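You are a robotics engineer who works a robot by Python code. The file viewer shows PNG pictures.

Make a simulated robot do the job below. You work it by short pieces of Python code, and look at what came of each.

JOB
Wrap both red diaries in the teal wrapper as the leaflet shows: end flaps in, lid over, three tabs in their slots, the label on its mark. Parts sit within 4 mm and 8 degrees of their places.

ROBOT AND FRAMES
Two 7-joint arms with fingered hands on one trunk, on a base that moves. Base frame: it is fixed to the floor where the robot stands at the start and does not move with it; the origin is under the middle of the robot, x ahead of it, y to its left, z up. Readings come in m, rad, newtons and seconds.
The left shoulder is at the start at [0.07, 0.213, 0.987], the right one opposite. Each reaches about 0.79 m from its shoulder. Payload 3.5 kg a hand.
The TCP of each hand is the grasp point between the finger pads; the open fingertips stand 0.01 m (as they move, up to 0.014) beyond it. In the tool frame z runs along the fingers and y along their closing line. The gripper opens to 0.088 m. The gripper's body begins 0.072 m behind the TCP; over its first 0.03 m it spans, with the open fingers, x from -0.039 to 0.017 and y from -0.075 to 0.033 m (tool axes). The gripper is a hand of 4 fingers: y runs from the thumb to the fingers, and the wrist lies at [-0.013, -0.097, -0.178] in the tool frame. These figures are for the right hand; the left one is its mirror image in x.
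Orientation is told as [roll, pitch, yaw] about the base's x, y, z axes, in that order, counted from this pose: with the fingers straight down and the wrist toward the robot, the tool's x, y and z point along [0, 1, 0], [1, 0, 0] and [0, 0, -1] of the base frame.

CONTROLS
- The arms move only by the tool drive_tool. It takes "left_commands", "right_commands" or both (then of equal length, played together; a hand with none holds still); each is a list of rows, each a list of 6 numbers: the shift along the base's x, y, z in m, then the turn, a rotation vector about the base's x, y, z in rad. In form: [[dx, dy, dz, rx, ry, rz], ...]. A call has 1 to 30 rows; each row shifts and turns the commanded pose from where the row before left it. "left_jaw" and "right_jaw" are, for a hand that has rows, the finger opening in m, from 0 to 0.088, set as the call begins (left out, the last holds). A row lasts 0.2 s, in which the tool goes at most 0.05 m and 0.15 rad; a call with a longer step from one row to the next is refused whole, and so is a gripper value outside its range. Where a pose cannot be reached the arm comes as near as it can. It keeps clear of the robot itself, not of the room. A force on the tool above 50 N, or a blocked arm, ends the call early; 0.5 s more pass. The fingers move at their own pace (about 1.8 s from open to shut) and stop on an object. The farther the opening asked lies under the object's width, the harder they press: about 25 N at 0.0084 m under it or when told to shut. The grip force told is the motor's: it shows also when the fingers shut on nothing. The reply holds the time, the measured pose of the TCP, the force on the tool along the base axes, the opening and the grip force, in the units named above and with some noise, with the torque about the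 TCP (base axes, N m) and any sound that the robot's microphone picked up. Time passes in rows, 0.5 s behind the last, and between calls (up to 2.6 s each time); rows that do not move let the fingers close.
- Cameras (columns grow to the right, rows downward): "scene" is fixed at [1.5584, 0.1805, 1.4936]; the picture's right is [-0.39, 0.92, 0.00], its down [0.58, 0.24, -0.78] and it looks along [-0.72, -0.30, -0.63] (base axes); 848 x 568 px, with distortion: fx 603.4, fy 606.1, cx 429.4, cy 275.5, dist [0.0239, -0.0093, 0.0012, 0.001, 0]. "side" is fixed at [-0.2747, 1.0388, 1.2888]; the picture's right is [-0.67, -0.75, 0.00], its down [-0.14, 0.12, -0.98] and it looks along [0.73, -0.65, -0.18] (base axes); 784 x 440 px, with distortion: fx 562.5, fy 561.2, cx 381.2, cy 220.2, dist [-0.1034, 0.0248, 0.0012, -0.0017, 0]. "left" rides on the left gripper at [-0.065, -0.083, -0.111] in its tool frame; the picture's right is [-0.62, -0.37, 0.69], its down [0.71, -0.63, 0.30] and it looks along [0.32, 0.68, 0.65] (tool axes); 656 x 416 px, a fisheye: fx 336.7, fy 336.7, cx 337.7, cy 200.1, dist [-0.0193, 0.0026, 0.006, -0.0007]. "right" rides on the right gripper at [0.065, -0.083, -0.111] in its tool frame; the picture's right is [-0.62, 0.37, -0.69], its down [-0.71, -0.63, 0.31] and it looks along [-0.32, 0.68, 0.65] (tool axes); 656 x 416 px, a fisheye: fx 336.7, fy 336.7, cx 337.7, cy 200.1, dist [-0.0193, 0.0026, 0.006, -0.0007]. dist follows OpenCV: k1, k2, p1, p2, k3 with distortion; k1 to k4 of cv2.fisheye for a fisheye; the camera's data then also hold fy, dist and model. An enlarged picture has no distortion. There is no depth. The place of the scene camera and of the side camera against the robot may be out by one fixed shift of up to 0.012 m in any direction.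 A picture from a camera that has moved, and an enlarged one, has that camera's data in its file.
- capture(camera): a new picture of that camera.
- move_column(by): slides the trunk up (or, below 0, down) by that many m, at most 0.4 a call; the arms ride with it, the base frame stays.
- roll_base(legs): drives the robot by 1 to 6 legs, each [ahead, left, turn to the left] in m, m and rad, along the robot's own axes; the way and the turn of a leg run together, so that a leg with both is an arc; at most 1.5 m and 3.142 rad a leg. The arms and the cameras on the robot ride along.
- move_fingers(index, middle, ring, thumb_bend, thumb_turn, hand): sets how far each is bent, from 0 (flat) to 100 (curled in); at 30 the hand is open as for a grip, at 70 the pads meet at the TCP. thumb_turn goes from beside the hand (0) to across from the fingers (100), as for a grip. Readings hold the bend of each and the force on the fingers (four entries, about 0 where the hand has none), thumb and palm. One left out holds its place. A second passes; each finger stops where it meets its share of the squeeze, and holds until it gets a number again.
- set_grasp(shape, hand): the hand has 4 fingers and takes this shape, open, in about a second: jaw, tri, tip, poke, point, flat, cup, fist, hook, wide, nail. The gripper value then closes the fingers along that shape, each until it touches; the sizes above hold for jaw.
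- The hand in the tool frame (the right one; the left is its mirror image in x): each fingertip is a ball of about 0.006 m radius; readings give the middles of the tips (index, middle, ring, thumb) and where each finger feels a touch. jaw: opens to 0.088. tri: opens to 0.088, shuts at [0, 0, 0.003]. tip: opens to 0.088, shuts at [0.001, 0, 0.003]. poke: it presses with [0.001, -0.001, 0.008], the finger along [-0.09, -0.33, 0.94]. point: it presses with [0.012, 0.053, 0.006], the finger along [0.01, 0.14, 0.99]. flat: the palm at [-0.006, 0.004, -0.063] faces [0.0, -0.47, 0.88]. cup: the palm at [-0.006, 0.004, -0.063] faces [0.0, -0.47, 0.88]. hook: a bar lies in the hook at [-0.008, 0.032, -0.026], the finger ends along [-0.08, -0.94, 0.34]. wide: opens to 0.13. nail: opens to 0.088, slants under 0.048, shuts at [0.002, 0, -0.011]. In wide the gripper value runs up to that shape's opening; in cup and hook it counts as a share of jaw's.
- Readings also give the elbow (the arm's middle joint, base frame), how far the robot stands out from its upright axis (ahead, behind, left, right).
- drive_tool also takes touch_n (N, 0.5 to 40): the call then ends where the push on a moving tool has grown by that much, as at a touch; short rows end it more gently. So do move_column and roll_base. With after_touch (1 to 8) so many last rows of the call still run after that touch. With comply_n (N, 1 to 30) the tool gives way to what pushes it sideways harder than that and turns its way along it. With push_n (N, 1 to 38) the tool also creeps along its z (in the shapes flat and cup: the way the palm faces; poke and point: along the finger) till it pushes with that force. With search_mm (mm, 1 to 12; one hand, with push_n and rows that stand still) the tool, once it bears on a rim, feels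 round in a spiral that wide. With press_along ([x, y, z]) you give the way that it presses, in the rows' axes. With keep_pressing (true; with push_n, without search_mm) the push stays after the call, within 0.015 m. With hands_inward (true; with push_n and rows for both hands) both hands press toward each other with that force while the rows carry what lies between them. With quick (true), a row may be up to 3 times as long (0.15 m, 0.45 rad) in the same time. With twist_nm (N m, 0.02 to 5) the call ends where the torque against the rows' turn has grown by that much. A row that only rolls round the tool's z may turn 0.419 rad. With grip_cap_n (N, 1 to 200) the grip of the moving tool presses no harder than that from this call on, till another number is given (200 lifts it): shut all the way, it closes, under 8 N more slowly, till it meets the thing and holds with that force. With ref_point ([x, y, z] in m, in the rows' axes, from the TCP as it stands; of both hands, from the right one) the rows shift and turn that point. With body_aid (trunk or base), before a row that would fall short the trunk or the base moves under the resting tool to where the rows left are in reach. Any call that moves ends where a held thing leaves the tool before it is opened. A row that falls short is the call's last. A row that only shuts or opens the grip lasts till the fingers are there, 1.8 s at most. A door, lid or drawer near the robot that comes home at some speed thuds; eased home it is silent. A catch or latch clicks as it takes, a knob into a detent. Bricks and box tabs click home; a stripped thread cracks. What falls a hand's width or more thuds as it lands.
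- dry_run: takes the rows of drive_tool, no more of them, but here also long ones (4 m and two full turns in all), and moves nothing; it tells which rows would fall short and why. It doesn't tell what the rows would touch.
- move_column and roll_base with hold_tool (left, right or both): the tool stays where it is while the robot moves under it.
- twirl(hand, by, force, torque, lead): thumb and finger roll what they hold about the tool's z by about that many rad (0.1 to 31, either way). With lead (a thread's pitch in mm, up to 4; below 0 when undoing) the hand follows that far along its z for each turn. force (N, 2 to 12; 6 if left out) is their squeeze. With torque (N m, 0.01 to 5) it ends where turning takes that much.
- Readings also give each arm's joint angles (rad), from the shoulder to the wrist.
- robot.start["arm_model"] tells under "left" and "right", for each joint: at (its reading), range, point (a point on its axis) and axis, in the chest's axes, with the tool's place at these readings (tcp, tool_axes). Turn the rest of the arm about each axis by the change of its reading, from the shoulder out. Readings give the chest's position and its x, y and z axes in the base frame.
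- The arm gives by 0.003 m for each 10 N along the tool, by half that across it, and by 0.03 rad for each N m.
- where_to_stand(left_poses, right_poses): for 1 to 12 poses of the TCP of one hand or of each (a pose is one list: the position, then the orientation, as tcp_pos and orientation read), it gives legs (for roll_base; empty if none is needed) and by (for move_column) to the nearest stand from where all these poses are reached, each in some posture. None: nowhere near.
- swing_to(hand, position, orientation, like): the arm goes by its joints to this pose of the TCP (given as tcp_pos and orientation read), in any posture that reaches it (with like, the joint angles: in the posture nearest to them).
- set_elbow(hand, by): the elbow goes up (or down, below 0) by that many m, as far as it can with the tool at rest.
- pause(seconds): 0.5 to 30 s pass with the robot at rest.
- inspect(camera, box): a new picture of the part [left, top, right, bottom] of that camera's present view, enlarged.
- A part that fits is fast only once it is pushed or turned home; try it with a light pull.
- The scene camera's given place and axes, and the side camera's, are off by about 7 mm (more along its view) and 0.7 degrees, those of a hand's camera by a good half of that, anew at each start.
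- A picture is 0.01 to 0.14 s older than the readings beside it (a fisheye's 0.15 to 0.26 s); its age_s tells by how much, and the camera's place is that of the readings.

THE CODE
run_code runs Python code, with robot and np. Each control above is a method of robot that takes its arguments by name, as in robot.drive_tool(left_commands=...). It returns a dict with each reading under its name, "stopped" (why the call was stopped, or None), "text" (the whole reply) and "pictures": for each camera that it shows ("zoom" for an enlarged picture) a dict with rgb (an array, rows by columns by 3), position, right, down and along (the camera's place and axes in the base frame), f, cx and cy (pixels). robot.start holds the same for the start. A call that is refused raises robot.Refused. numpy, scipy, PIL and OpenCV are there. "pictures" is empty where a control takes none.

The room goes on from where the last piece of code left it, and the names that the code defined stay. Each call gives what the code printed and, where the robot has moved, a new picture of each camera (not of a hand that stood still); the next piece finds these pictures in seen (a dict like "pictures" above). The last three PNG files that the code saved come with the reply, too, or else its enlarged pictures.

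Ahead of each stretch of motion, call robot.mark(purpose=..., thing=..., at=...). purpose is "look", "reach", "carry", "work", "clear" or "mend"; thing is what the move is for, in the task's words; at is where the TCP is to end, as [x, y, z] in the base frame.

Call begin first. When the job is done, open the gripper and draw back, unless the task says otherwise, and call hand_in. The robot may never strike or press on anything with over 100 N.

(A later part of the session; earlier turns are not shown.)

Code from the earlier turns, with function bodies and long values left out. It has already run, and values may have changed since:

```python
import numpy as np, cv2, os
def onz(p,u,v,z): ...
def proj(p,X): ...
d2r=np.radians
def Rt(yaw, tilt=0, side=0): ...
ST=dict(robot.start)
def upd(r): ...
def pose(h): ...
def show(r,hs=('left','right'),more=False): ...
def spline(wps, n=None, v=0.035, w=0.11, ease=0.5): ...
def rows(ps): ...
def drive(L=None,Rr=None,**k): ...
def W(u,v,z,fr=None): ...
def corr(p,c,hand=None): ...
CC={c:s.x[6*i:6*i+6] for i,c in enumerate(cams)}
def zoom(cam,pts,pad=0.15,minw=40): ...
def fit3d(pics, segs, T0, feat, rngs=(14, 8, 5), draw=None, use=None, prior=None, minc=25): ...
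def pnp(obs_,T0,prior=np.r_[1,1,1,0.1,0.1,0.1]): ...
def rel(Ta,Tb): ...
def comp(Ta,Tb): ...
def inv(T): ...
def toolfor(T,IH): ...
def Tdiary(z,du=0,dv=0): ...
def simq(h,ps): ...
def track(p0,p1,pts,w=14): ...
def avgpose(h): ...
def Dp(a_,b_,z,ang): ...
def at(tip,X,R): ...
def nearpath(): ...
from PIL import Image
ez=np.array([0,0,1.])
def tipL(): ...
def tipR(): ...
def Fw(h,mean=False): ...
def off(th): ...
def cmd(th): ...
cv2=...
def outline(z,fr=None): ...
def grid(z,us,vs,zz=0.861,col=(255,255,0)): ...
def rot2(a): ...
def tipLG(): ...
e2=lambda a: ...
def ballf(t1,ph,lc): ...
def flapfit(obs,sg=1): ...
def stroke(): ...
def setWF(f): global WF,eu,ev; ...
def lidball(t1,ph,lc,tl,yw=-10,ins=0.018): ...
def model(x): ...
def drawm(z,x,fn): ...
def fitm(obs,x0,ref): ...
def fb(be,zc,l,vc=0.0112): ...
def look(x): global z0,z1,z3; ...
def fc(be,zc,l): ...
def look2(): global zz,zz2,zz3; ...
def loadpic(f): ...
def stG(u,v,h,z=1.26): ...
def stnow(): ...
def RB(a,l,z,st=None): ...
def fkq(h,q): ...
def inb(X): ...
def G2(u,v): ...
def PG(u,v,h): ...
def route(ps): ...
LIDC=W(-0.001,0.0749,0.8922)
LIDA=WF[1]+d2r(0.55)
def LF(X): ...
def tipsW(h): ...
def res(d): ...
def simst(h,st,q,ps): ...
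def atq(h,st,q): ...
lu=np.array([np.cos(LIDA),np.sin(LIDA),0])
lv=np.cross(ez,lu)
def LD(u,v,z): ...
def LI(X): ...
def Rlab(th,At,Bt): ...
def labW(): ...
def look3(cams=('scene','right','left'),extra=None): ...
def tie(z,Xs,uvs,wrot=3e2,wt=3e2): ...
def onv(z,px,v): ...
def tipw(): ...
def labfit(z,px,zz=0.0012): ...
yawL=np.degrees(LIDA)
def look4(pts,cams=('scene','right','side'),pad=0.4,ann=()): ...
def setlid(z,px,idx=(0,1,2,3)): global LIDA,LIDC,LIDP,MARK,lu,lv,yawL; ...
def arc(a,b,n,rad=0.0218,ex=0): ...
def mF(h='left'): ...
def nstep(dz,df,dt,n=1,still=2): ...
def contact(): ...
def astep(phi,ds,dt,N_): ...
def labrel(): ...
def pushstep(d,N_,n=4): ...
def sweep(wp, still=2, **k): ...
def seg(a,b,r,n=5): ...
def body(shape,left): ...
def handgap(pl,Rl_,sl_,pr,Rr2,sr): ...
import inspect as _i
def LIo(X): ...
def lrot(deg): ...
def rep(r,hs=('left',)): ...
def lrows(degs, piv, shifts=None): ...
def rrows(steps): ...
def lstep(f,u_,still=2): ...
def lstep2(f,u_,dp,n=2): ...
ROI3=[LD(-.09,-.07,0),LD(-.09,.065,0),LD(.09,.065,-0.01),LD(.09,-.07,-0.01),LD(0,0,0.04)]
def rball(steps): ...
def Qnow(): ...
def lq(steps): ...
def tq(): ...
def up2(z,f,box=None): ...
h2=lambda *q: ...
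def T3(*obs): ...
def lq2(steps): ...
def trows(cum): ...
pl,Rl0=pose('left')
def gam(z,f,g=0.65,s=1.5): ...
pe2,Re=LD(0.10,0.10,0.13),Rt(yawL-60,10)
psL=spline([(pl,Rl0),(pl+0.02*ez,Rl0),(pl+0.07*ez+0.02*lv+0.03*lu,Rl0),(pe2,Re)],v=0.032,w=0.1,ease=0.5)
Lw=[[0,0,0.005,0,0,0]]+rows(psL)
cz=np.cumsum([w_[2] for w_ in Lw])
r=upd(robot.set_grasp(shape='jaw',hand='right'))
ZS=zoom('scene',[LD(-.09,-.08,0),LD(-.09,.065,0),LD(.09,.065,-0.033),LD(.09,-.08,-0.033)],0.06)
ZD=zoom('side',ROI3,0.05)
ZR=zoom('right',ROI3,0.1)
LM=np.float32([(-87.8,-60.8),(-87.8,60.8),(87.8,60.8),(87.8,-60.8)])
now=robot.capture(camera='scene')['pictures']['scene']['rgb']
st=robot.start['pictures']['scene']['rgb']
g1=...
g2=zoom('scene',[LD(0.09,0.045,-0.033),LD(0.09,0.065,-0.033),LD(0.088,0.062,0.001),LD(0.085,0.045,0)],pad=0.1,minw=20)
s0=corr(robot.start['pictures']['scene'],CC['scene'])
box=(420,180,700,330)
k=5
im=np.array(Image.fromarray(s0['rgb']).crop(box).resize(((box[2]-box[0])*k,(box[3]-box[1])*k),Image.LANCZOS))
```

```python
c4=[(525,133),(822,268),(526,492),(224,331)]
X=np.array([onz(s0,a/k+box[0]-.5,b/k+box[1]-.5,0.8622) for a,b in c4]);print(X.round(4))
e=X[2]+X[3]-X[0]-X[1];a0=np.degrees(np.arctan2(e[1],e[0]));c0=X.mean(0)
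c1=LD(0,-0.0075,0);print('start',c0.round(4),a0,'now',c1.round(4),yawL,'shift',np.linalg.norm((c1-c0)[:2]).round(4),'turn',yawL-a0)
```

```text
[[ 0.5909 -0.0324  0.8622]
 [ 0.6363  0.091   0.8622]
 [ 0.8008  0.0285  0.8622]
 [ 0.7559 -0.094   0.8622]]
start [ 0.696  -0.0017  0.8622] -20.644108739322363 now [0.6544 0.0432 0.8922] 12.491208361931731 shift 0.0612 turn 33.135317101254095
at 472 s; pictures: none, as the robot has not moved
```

```python
for nm,q in(('leaflet base near corner',(502,194)),('leaflet base far corner',(363,308)),('other table corner',(604,262)),('own table corner',(634,210)),('own edge',(560,297))):print(nm,onz(s0,*q,0.8612).round(3))
pl,Rl0=pose('left');ty=ST['left_fingertips'];print(ty)
def pushpose(dx,dy,dyaw,gap,z=-0.015):
    a=LIDA+d2r(dyaw);e1=np.array([np.cos(a),np.sin(a),0]);e2=np.cross(ez,e1);c=LIDC+np.array([dx,dy,0])
    return c+0.012*e1+(0.0608+0.0065+gap)*e2+z*ez,Rt(np.degrees(a),0,-6)
W1=[(pushpose(0,0,-22,0.03,0.075)[0],Rt(yawL-25,4,-3)),pushpose(0,0,0,0.014,0.02),pushpose(0,0,0,0.008)]
W2=[pushpose(0,0,0,0.0),pushpose(0.008,-0.023,-7,0),pushpose(0.014,-0.046,-14,0)]
W3=[pushpose(0.014,-0.046,-14,0.012,-0.01),pushpose(0.014,-0.046,-14,0.03,0.04),(LD(0.09,0.08,0.135),Rt(yawL-45,8))]
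p1=spline([(pl,Rl0)]+W1,v=0.03,w=0.11,ease=0.5);p2=spline([W1[-1]]+W2,v=0.010,w=0.04,ease=0.5);p3=spline([W2[-1]]+W3,v=0.03,w=0.11,ease=0.6)
print(len(p1),len(p2),len(p3))
print(robot.dry_run(left_commands=(rows(p1)+rows(p2)))['text'])
S_=simq('left',p1+p2+p3)
for i in range(0,len(S_),3):print(S_[i][0].round(2),round(float(S_[i][1]),4))
print(S_[-1][0].round(2),S_[-1][1])
print([float(handgap(p_,R_,'nail',*pose('right'),'point')[0]) for p_,R_ in p1+p2+p3])
for p_,R_ in(W1[-1],W2[-1]):print([(p_+R_@np.array(t)).round(3).tolist() for t in ty],'cam',(p_+R_@np.array([-.065,-.083,-.111])).round(3))
```

```text
leaflet base near corner [ 0.564 -0.086  0.861]
leaflet base far corner [ 0.968 -0.182  0.861]
other table corner [0.706 0.14  0.861]
own table corner [0.522 0.162 0.861]
own edge [0.824 0.093 0.861]
[[-0.0003, 0.0488, 0.0016], [0.0082, -0.0023, -0.0395], [0.0211, -0.006, -0.0466], [-0.0003, -0.0506, 0.0006]]
15 10 11
every row is in reach
left fingertips at the last pose, as now bent (base frame): [[0.73, 0.069, 0.877], [0.678, 0.082, 0.917], [0.675, 0.096, 0.923], [0.631, 0.072, 0.877]]
[ 2.58  0.54 -0.24  2.44 -0.19  0.69 -0.7 ] 0.0
[ 2.45  0.25 -0.08  2.46  0.07  0.82 -0.06] 0.0
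[ 2.3  -0.19  0.09  2.42  0.47  0.7   0.91] 0.0001
[ 2.2  -0.38  0.22  2.33  0.64  0.43  1.44] 0.0
[ 2.07 -0.4   0.27  2.19  0.72  0.24  1.69] 0.0
[ 1.94 -0.4   0.23  2.08  0.75  0.27  1.68] 0.0
[ 1.94 -0.4   0.22  2.03  0.72  0.26  1.6 ] 0.0
[ 1.95 -0.37  0.18  1.98  0.65  0.3   1.43] 0.0
[ 1.95 -0.36  0.15  1.93  0.59  0.32  1.31] 0.0001
[ 2.02 -0.34  0.15  2.04  0.58  0.37  1.32] 0.0
[ 2.27 -0.29  0.15  2.28  0.51  0.48  1.13] 0.0
[ 2.44 -0.09  0.02  2.41  0.3   0.67  0.56] 0.0001
[ 2.5   0.06 -0.05  2.43  0.17  0.7   0.22] 5.054403115481258e-05
[0.202, 0.192, 0.178, 0.163, 0.146, 0.129, 0.112, 0.096, 0.081, 0.068, 0.057, 0.05, 0.047, 0.048, 0.052, 0.052, 0.05, 0.048, 0.047, 0.048, 0.049, 0.05, 0.051, 0.051, 0.052, 0.052, 0.053, 0.052, 0.054, 0.062, 0.077, 0.094, 0.112, 0.13, 0.144, 0.154]
[[0.696, 0.137, 0.876], [0.643, 0.138, 0.916], [0.637, 0.151, 0.921], [0.599, 0.115, 0.877]] cam [0.579 0.057 0.994]
[[0.729, 0.07, 0.876], [0.679, 0.084, 0.916], [0.675, 0.097, 0.921], [0.63, 0.072, 0.877]] cam [0.596 0.021 0.994]
at 474 s; pictures: scene, side
```

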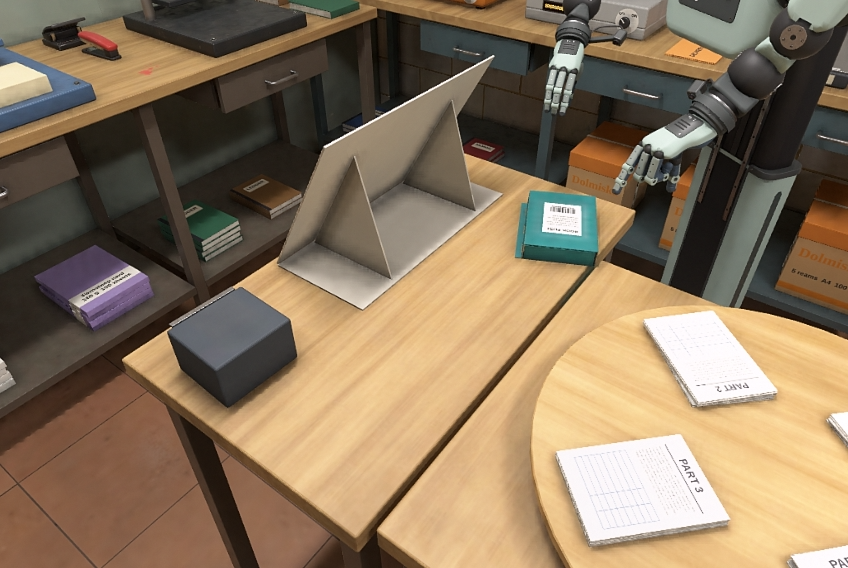

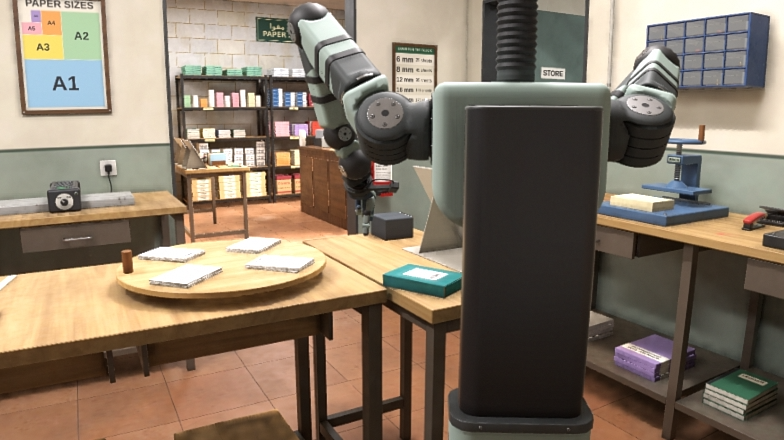

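```python
robot.mark(purpose='mend',thing='teal wrapper',at=W2[-1][0].tolist())
r=drive(L=rows(p1)+rows(p2));rep(r);show(r,('left',))
c_=LIDC+np.array([0.014,-0.046,0])
RO=[c_+np.array([a,b,z_]) for a,b,z_ in((-.095,-.085,0),(-.095,.07,0),(.095,.07,-0.033),(.095,-.085,-0.033))]
ZS=zoom('scene',RO,0.08);Image.fromarray(ZS['rgb']).save('a.png')
```

```text
478.9 left tcp [ 0.0312  0.0127 -0.0142] ori [-5.6 -0.3 -1.5] w 0.0757 g 0.0 F(uvz) [-0.14  0.75  0.4 ] ff [0.4, 0.0, 0.0, 0.0, 0.5, 0.1] None
   tips [ 0.0785  0.0004 -0.0155] [-0.0179  0.0246 -0.015 ] [-0.0003, 0.0488, 0.0016] [-0.0003, -0.0506, 0.0006] [32.0, 93.0, 95.0, 35.0, 98.0]
   touch [(array([ 0.0743, -0.0054, -0.0018]), [-0.0082, 0.0462, -0.0114]), None, None, (array([-0.0176,  0.0191, -0.0076]), [-0.0062, -0.0489, -0.0063])]
t 478.9 stopped: None
left p [0.6821, 0.0699, 0.878] o [-5.6, -0.3, -1.5] F [-0.3, 0.7, 0.4] w 0.0757 g 0.0 ff [0.4, 0.0, 0.0, 0.0, 0.5, 0.1]
  >> left_touch: [[-0.0082, 0.0462, -0.0114], -, -, [-0.0062, -0.0489, -0.0063]]
  >> left joints allow a turn about the tool's z of: [4.363, -3.316]
at 479 s; pictures: scene, left, side, a.png
```

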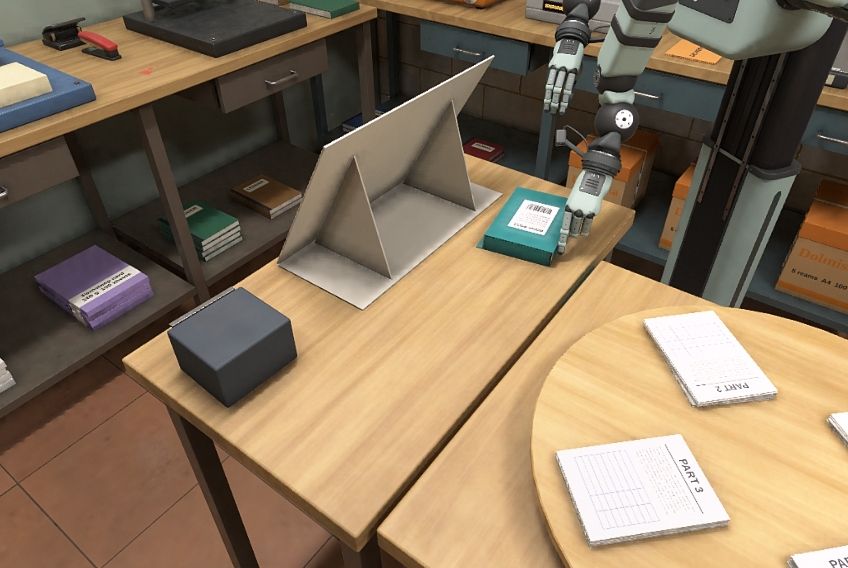

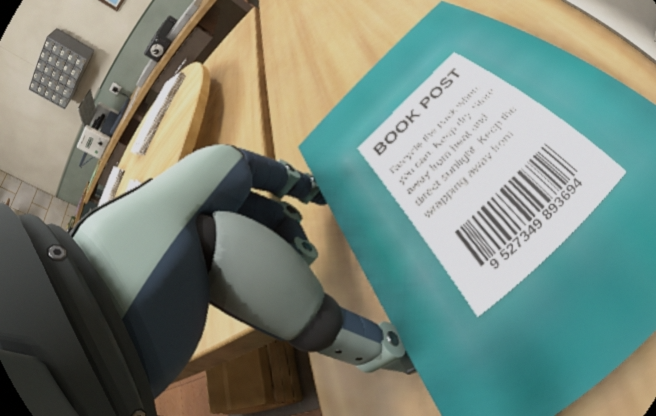

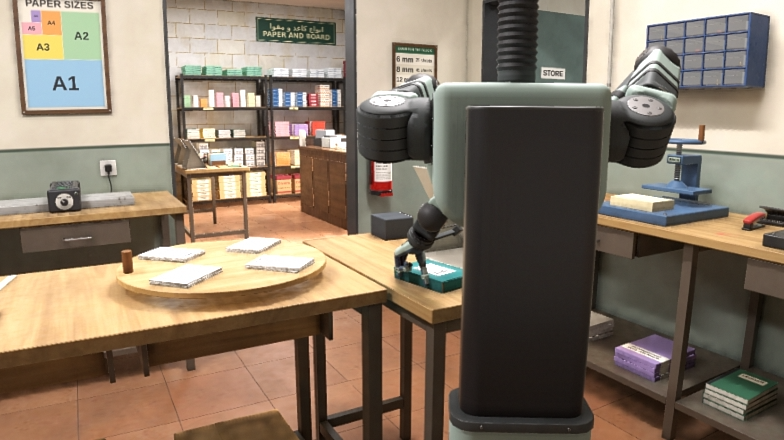

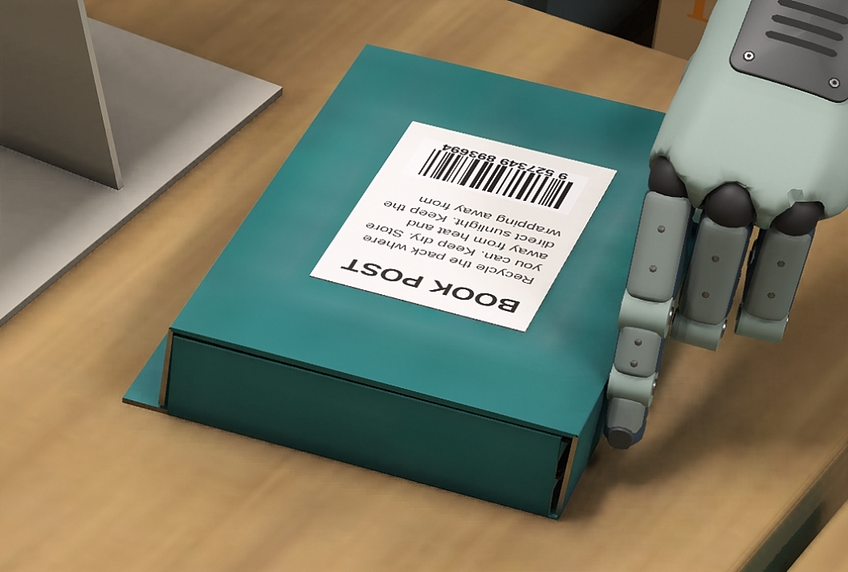

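```python
print([np.round(p[0],3).tolist() for p in p3])
robot.mark(purpose='clear',thing='teal wrapper',at=p3[-1][0].tolist())
r=drive(L=rows(p3))
print(r['text'] if isinstance(r,dict) else r)
```

```text
[[0.681, 0.071, 0.877], [0.681, 0.083, 0.882], [0.681, 0.091, 0.897], [0.681, 0.098, 0.922], [0.682, 0.106, 0.944], [0.686, 0.115, 0.965], [0.692, 0.124, 0.984], [0.701, 0.132, 1.001], [0.71, 0.139, 1.013], [0.718, 0.145, 1.022], [0.723, 0.148, 1.027]]
t: 481.9
left_tcp_pos: [0.7226, 0.1486, 1.0272]
left_orientation: [0.002, -0.144, -0.564]
left_contact_force: [0.0, -0.5, -1.0]
left_wrist_torque: [0.02, -0.01, 0.01]
left_width: 0.0753
left_gripper_force: 0.0
left_shape: nail
left_bend: [32.0, 93.0, 95.0, 36.0, 97.0]
left_finger forces: [0.0, 0.0, 0.1, 0.0, 0.1, 0.0]
left_fingertips: [[-0.0003, 0.0488, 0.0016], [0.0082, -0.0023, -0.0395], [0.0211, -0.006, -0.0466], [-0.0009, -0.0503, 0.0011]]
left_joint angles: [2.489, 0.337, 0.164, 2.44, 0.511, 0.721, 0.201]
left_elbow: [0.6339, 0.3092, 1.4675]
right_tcp_pos: [0.4728, -0.0067, 1.0161]
right_orientation: [-0.001, -0.237, 0.044]
right_contact_force: [0.1, 0.0, -0.1]
right_wrist_torque: [-0.02, 0.03, -0.01]
right_width: 0.0801
right_gripper_force: 0.0
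right_shape: jaw
right_bend: [31.0, 30.0, 31.0, 35.0, 97.0]
right_finger forces: [0.0, 0.0, 0.1, 0.0, 0.1, 0.0]
right_fingertips: [[0.0048, 0.0493, 0.0022], [-0.0103, 0.0506, 0.0031], [-0.0234, 0.05, 0.0003], [-0.0001, -0.0499, 0.0002]]
right_joint angles: [2.145, 0.475, 0.552, 2.445, -0.066, 0.681, -1.131]
right_elbow: [0.2017, -0.1672, 1.3848]
left joints allow a turn about the tool's z of: [0.0, -3.665]
trunk travel left (down, up): [-0.824, 0.016]
robot x, y, heading: [0.2321, 0.2856, -0.812]
stands out: [0.495, 0.265, 0.369, 0.406]
chest position: [0.235, 0.2853, 1.2611]
chest axes: [[0.6888, -0.725, -0.0028], [0.725, 0.6888, -0.0006], [0.0023, -0.0016, 1.0]]
at 482 s; pictures: scene, left, side
```

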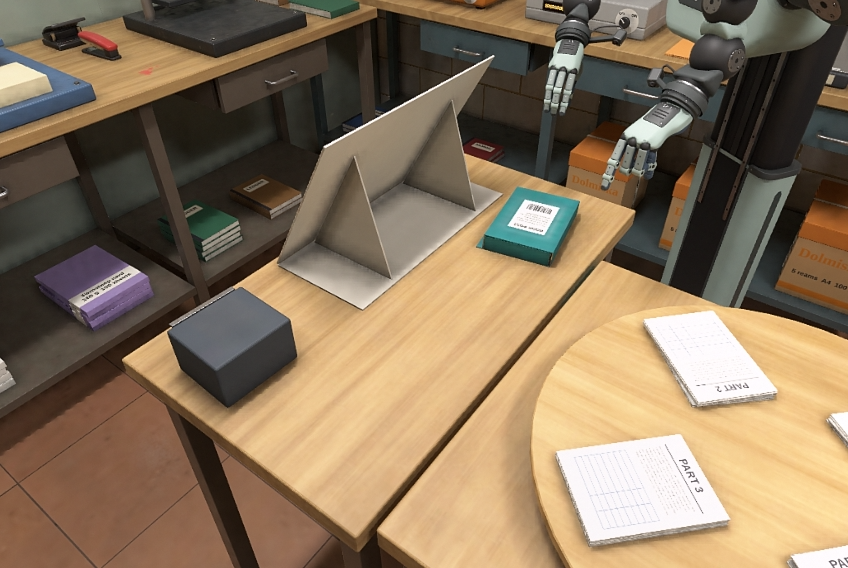

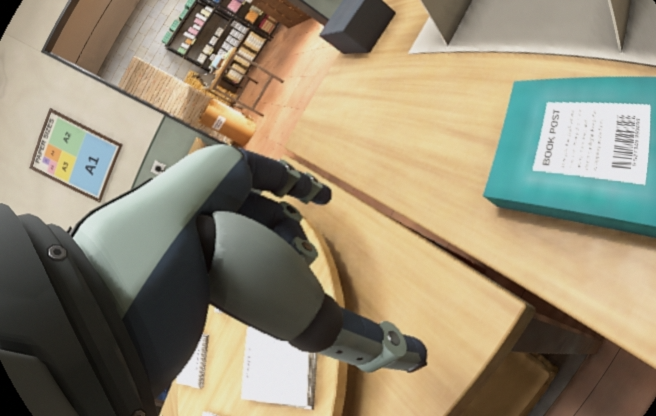

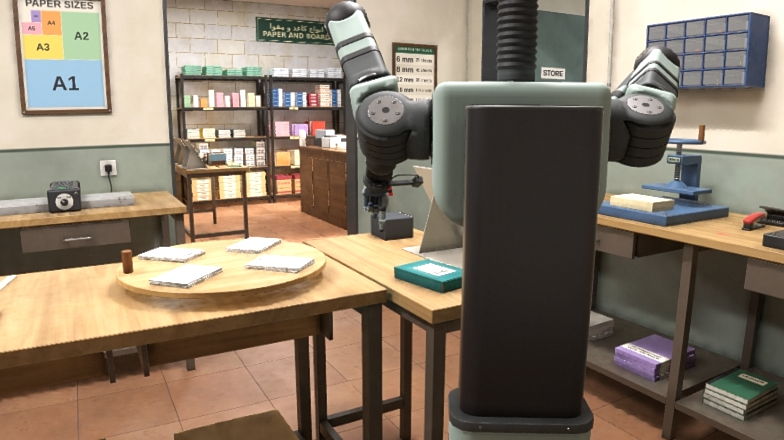

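```python
from PIL import Image
a=robot.inspect(camera='scene',box=[455,170,605,280])['pictures']['zoom']
Image.fromarray(a['rgb']).save('fin_scene.png')
b=robot.inspect(camera='side',box=[380,240,480,305])['pictures']['zoom']
Image.fromarray(b['rgb']).save('fin_side.png')
c=robot.capture(camera='right')['pictures']['right']
Image.fromarray(c['rgb']).resize((1312,832),Image.LANCZOS).save('fin_right.png')
```

```text
at 485 s; pictures: fin_scene.png, fin_side.png, fin_right.png
```

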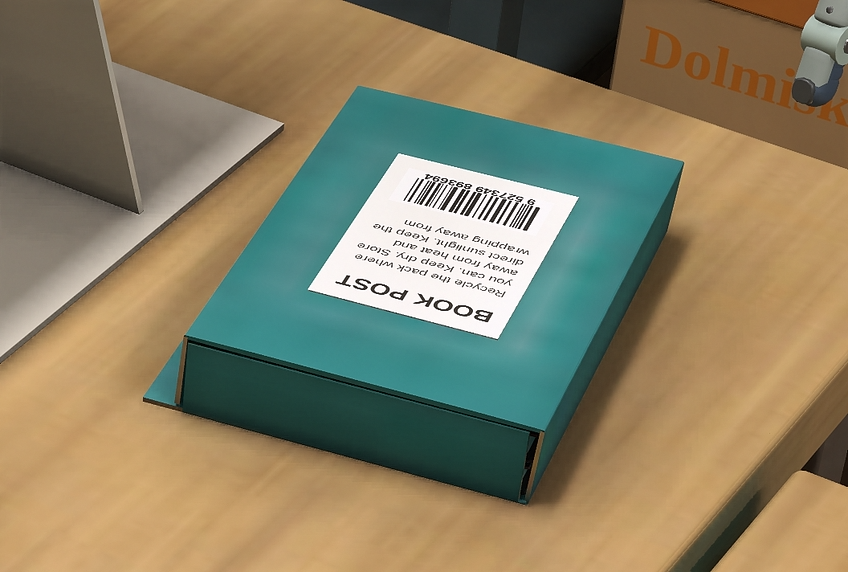

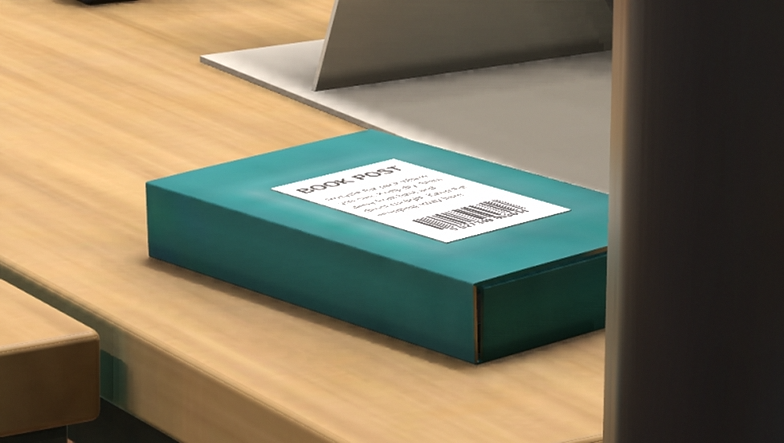

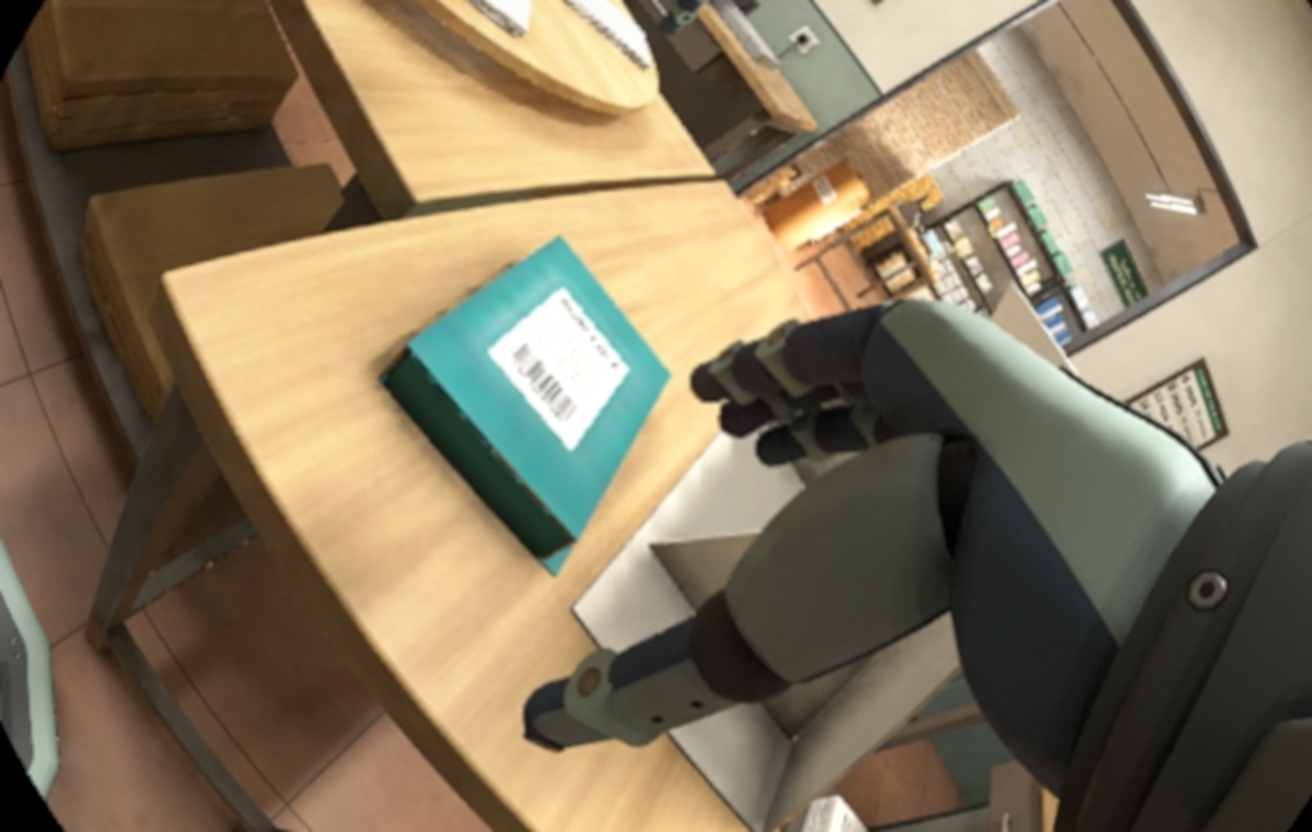

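Request:
hand_in()

```text
Handed in.
```

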